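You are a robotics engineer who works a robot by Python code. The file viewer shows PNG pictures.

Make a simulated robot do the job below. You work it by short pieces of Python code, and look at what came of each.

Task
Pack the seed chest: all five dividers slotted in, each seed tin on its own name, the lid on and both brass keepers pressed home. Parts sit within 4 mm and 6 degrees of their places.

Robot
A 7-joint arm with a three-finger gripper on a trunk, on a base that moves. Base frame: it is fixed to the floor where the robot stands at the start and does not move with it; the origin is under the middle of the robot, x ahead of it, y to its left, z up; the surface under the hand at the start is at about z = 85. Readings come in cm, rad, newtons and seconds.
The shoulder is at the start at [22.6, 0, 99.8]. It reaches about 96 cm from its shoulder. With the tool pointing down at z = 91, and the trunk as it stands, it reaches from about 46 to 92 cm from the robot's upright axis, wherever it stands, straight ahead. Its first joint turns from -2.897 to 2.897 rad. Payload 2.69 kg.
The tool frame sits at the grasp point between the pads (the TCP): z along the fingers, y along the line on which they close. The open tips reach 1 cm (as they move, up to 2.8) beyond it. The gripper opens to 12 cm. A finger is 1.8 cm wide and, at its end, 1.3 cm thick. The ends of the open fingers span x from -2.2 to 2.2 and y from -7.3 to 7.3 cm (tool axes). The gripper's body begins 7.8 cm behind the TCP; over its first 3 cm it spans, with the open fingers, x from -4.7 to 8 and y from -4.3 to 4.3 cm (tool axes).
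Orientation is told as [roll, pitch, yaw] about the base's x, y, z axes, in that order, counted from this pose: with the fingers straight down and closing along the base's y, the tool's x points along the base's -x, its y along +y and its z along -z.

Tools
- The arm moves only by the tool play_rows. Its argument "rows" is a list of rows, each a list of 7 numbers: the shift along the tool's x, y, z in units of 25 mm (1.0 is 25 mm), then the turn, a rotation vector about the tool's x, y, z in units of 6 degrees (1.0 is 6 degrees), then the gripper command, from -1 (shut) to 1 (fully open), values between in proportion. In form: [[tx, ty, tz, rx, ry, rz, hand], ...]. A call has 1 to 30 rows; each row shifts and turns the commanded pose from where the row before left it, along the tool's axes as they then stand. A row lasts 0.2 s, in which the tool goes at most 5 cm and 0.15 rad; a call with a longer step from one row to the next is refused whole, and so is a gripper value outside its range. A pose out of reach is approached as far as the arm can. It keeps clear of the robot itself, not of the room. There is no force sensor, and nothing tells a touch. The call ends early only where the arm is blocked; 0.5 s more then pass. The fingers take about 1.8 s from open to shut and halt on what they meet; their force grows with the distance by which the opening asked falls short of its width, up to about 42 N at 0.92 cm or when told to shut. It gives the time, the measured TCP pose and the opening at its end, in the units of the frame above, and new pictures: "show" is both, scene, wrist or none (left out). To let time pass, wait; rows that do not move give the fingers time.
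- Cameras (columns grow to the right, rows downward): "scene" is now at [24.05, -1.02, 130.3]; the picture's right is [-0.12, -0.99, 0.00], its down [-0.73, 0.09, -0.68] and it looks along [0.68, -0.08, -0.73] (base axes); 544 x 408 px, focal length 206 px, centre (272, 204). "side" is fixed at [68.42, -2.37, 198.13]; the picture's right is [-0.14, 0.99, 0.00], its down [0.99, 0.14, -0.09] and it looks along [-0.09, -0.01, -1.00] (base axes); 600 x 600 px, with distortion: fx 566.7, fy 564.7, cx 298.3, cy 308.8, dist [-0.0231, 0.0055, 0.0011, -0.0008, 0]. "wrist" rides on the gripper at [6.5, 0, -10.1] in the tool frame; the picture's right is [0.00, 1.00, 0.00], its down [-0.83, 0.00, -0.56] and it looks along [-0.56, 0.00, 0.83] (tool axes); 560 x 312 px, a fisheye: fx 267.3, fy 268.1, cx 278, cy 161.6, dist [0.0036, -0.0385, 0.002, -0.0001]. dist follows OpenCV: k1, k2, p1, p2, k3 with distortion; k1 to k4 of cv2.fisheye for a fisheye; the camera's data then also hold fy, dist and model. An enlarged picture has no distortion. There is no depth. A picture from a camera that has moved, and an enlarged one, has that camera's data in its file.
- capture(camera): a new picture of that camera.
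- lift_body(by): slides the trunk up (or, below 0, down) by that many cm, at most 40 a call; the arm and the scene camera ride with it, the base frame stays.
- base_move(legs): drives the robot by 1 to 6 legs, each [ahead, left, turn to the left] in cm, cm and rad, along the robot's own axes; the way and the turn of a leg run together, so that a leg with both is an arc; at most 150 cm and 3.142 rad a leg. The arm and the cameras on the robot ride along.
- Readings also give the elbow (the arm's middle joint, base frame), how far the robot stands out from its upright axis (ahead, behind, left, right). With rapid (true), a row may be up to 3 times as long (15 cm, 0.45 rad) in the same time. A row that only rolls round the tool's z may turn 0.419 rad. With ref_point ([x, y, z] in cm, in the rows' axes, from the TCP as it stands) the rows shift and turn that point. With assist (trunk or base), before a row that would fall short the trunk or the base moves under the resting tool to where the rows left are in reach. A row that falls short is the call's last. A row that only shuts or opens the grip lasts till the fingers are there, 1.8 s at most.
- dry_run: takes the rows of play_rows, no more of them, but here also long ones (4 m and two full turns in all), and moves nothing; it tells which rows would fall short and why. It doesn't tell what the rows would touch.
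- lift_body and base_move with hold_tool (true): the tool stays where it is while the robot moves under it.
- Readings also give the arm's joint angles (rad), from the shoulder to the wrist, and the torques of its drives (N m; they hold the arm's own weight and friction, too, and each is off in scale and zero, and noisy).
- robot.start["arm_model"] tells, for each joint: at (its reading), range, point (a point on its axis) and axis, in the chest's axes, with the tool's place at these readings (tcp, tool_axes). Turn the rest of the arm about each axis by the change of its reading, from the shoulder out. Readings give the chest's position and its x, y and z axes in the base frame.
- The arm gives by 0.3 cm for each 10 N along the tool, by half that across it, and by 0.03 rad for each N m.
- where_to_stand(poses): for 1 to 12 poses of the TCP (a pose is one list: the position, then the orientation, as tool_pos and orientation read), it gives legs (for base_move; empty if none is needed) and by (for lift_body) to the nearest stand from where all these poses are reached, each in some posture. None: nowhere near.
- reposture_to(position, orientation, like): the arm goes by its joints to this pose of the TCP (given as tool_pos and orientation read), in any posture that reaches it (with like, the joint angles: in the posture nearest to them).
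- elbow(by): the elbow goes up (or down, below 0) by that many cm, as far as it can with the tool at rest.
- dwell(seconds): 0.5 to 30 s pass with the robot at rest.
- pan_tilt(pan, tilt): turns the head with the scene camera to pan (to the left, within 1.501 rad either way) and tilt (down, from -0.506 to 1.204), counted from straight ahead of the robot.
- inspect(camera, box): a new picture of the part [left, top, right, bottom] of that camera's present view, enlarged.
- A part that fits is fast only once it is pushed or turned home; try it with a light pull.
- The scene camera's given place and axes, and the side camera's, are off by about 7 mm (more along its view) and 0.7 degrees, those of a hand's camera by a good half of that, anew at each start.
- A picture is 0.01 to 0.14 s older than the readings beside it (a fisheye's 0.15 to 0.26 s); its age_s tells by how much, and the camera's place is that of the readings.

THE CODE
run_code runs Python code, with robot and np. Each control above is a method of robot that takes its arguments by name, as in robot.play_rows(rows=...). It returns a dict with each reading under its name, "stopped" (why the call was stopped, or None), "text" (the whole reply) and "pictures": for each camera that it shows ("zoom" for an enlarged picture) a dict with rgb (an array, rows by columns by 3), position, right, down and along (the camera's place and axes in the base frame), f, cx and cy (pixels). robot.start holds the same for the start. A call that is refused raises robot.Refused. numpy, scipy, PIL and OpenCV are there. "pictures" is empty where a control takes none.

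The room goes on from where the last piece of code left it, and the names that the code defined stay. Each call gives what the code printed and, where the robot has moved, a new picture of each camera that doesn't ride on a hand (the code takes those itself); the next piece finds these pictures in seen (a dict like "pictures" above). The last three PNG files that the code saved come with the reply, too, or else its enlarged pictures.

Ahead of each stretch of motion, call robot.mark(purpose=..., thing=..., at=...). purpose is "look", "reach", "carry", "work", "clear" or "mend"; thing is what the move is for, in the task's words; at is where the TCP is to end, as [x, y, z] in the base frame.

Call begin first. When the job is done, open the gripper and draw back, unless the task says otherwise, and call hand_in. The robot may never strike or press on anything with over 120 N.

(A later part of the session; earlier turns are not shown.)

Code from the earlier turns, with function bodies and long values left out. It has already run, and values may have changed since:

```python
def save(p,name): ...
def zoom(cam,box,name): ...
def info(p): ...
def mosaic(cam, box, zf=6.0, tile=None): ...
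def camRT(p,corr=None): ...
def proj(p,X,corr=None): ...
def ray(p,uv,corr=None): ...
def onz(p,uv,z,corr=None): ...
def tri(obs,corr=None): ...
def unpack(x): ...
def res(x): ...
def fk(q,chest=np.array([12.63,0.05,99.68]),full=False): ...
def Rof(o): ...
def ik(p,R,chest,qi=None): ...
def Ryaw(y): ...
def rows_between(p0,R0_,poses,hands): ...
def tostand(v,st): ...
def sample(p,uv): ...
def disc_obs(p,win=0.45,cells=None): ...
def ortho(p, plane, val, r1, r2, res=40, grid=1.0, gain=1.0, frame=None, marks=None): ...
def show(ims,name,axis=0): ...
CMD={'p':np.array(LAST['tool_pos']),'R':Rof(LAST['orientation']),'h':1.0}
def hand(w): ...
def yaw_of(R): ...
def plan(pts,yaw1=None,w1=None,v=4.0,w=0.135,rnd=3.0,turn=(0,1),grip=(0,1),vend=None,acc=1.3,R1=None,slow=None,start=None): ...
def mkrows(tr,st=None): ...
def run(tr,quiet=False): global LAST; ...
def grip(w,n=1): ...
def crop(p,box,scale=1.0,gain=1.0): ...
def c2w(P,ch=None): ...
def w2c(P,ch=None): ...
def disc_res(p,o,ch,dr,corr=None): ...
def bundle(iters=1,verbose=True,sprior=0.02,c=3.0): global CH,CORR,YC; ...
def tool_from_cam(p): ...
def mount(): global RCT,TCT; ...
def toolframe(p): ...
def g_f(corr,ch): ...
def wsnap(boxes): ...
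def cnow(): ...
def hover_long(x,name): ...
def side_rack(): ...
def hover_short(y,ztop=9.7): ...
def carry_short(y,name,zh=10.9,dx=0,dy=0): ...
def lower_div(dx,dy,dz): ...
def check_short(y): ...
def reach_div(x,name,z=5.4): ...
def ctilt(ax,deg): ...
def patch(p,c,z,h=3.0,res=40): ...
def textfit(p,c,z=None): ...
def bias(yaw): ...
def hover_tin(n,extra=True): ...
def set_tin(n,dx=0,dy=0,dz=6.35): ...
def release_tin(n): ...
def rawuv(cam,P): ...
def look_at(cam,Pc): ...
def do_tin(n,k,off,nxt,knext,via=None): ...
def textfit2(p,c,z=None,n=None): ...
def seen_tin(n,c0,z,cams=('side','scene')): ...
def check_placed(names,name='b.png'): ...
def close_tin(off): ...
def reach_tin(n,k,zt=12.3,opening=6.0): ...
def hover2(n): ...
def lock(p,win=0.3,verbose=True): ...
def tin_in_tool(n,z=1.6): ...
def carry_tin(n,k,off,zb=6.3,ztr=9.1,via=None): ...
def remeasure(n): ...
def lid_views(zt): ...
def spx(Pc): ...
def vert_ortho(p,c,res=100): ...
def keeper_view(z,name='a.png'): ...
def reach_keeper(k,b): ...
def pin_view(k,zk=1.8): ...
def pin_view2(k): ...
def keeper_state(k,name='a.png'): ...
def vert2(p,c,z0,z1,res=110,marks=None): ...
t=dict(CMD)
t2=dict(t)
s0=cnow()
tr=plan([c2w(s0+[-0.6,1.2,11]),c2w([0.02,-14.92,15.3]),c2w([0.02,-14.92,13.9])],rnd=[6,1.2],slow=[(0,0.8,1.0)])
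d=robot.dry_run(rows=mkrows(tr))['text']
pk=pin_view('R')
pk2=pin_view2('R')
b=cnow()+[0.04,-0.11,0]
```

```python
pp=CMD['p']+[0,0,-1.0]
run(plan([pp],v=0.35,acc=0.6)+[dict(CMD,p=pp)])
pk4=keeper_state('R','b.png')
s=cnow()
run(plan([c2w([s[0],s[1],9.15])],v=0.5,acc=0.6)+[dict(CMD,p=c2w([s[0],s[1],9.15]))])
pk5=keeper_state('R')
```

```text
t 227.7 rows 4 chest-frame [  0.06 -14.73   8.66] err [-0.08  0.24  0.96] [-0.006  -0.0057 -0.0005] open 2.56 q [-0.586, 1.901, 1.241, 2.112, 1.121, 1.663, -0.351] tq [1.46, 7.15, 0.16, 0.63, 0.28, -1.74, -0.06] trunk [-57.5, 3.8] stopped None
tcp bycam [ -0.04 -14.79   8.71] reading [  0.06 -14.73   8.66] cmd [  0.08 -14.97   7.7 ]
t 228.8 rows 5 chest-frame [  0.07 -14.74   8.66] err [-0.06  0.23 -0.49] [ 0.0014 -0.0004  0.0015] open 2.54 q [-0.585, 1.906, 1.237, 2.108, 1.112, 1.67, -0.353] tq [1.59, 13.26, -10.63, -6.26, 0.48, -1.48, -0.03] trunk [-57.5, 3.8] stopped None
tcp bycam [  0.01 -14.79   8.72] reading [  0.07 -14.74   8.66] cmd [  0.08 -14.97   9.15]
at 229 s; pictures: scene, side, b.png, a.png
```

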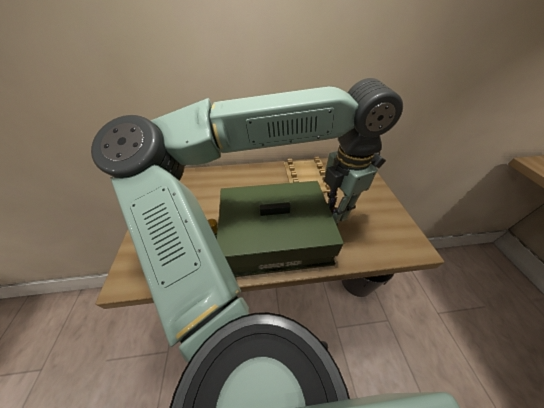

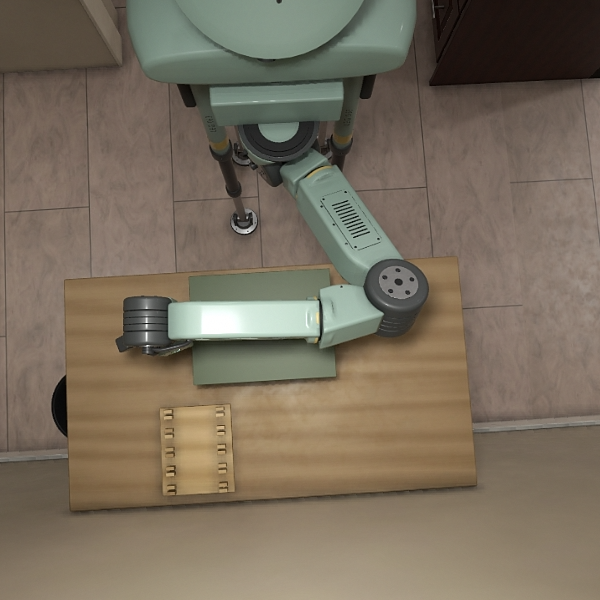

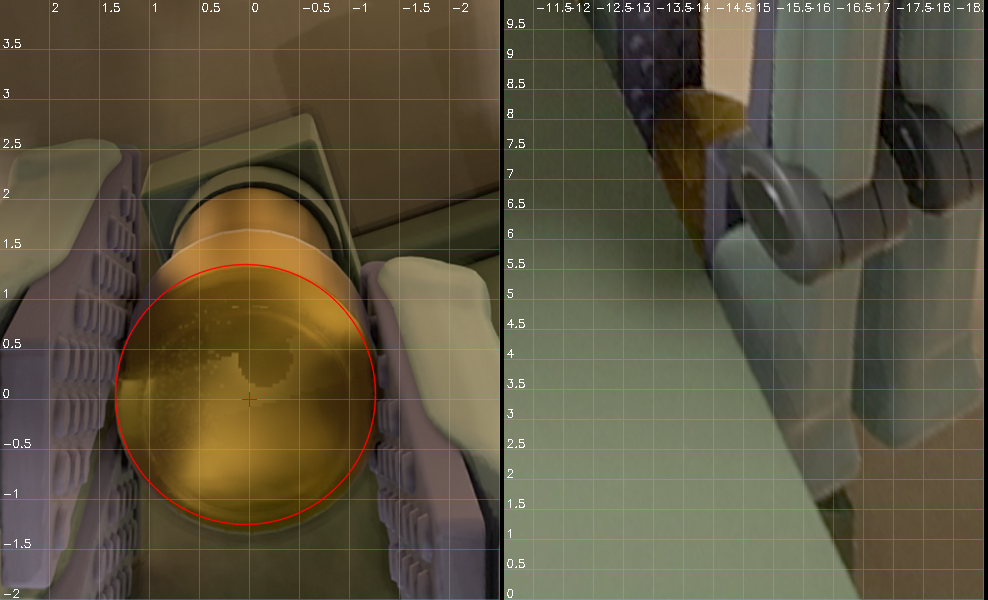

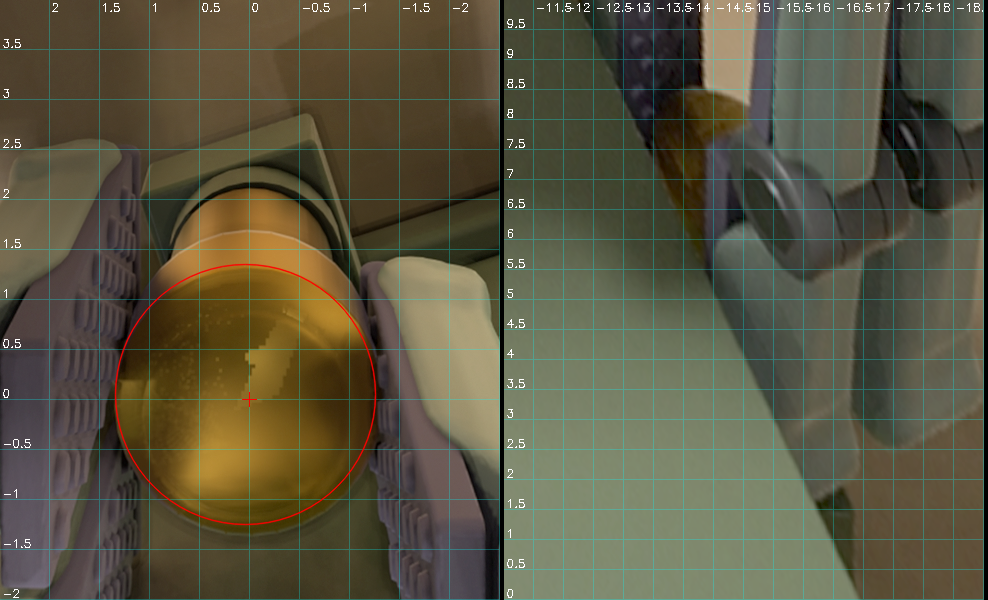

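```python
end=[-2,-23,23]
robot.mark(purpose='clear',thing='right brass keeper',at=c2w(end).round(1).tolist())
t=dict(CMD,p=c2w([0.05,-14.9,8.85])); t2=dict(t,h=hand(3.15))
tr=plan([c2w([0.05,-15.0,16.5]),c2w(end)],v=3.0,rnd=3.0,start=t2,w1=12.0,grip=(6,1.0))
print(robot.dry_run(rows=mkrows([t,t2]+tr))['text'])
run([t,t2]+tr+[tr[-1]])
SF,CF=lid_views(8.25)
W=mosaic('wrist',[190,20,370,220],zf=6.0)
show([vert2(W,[0,-15.],-3,12,res=60),vert2(CF,[0,-15.],0.5,9),vert2(CF,[0,15.],0.5,9)],'c.png',axis=1)
print(w2c(camRT(W)[1]))
```

```text
every row is in reach
t 232.2 rows 14 chest-frame [ -2.02 -23.    22.72] err [-0.02 -0.   -0.29] [-0.0014  0.0004  0.0015] open 11.96 q [-0.283, 2.08, 1.108, 1.728, 0.96, 1.883, -0.415] tq [-0.51, 12.06, -7.43, -4.16, -0.06, -0.07, 0.04] trunk [-57.5, 3.8] stopped None
[  0.06772236 -28.72071586  33.07242614]
at 232 s; pictures: scene, side, a.png, b.png, c.png
```

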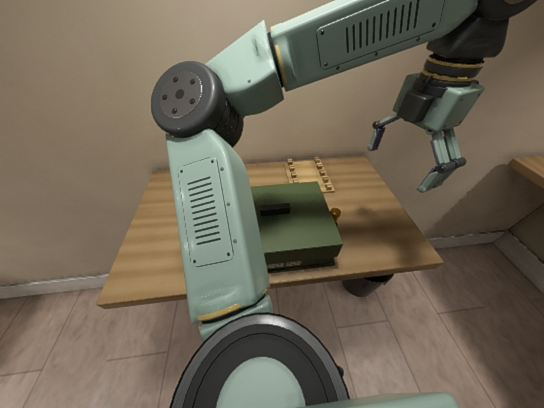

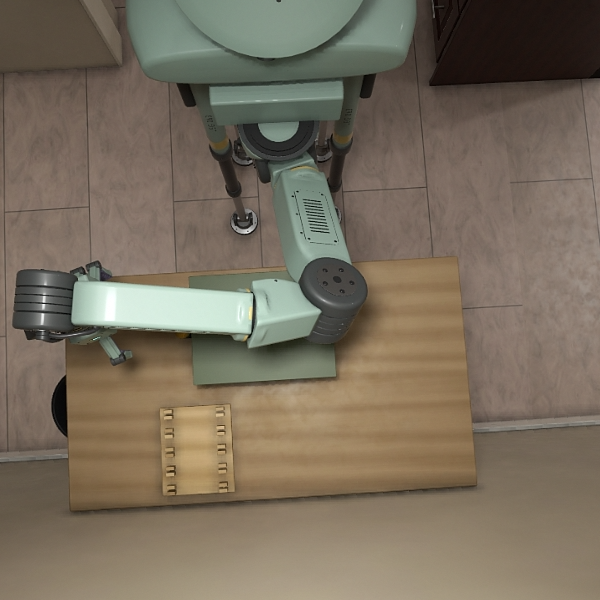

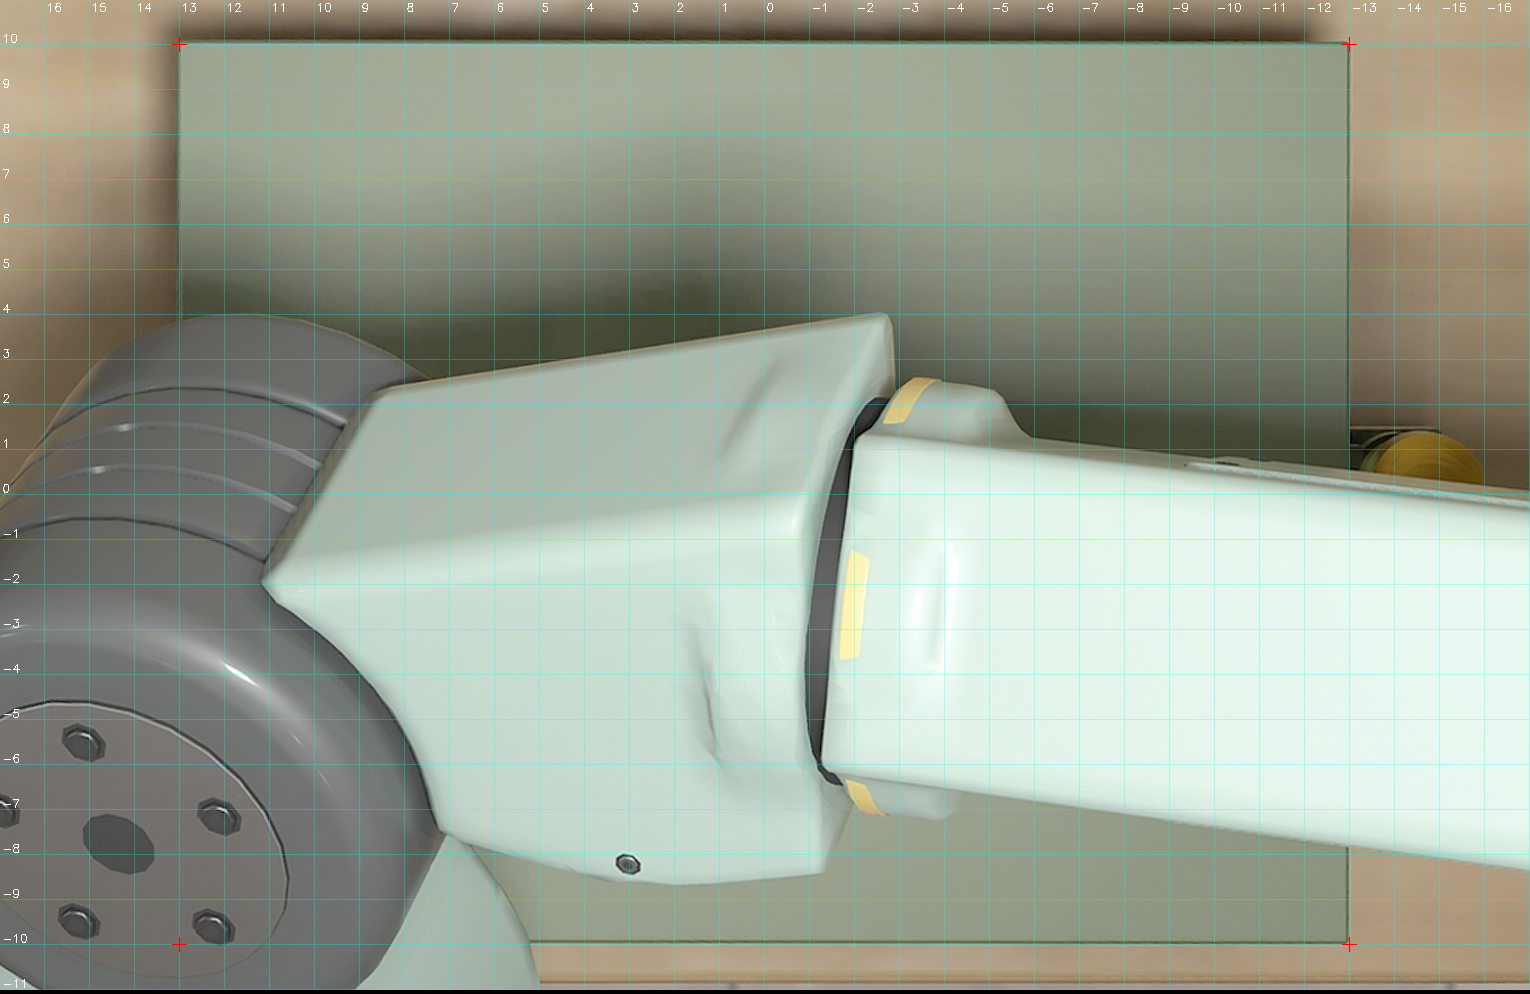

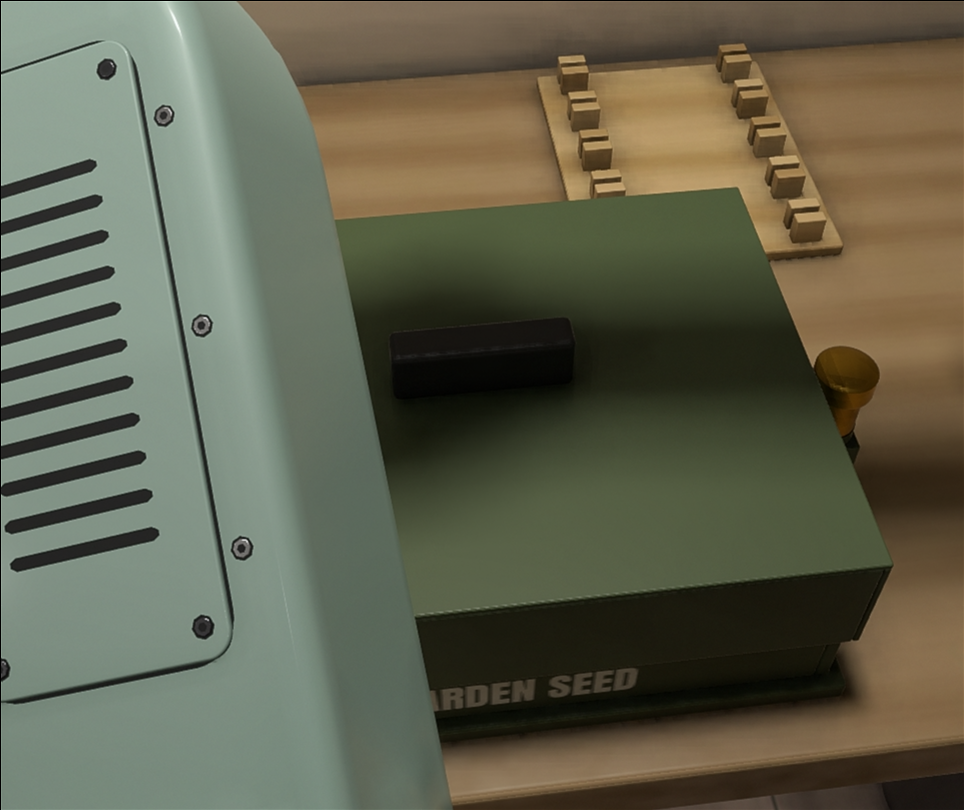

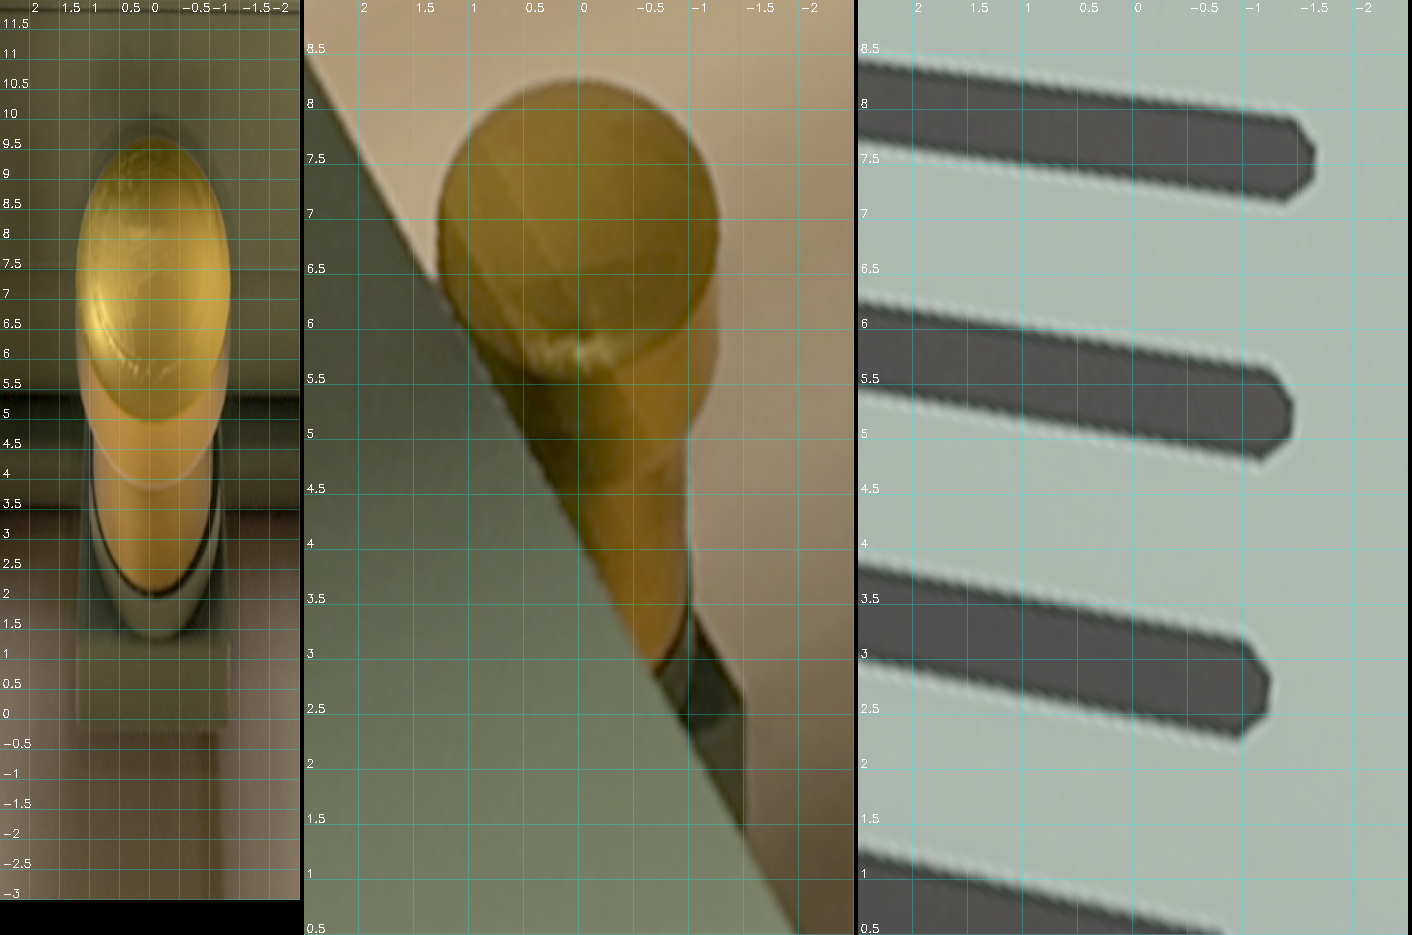

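Request:
hand_in()

```text
Handed in.
```

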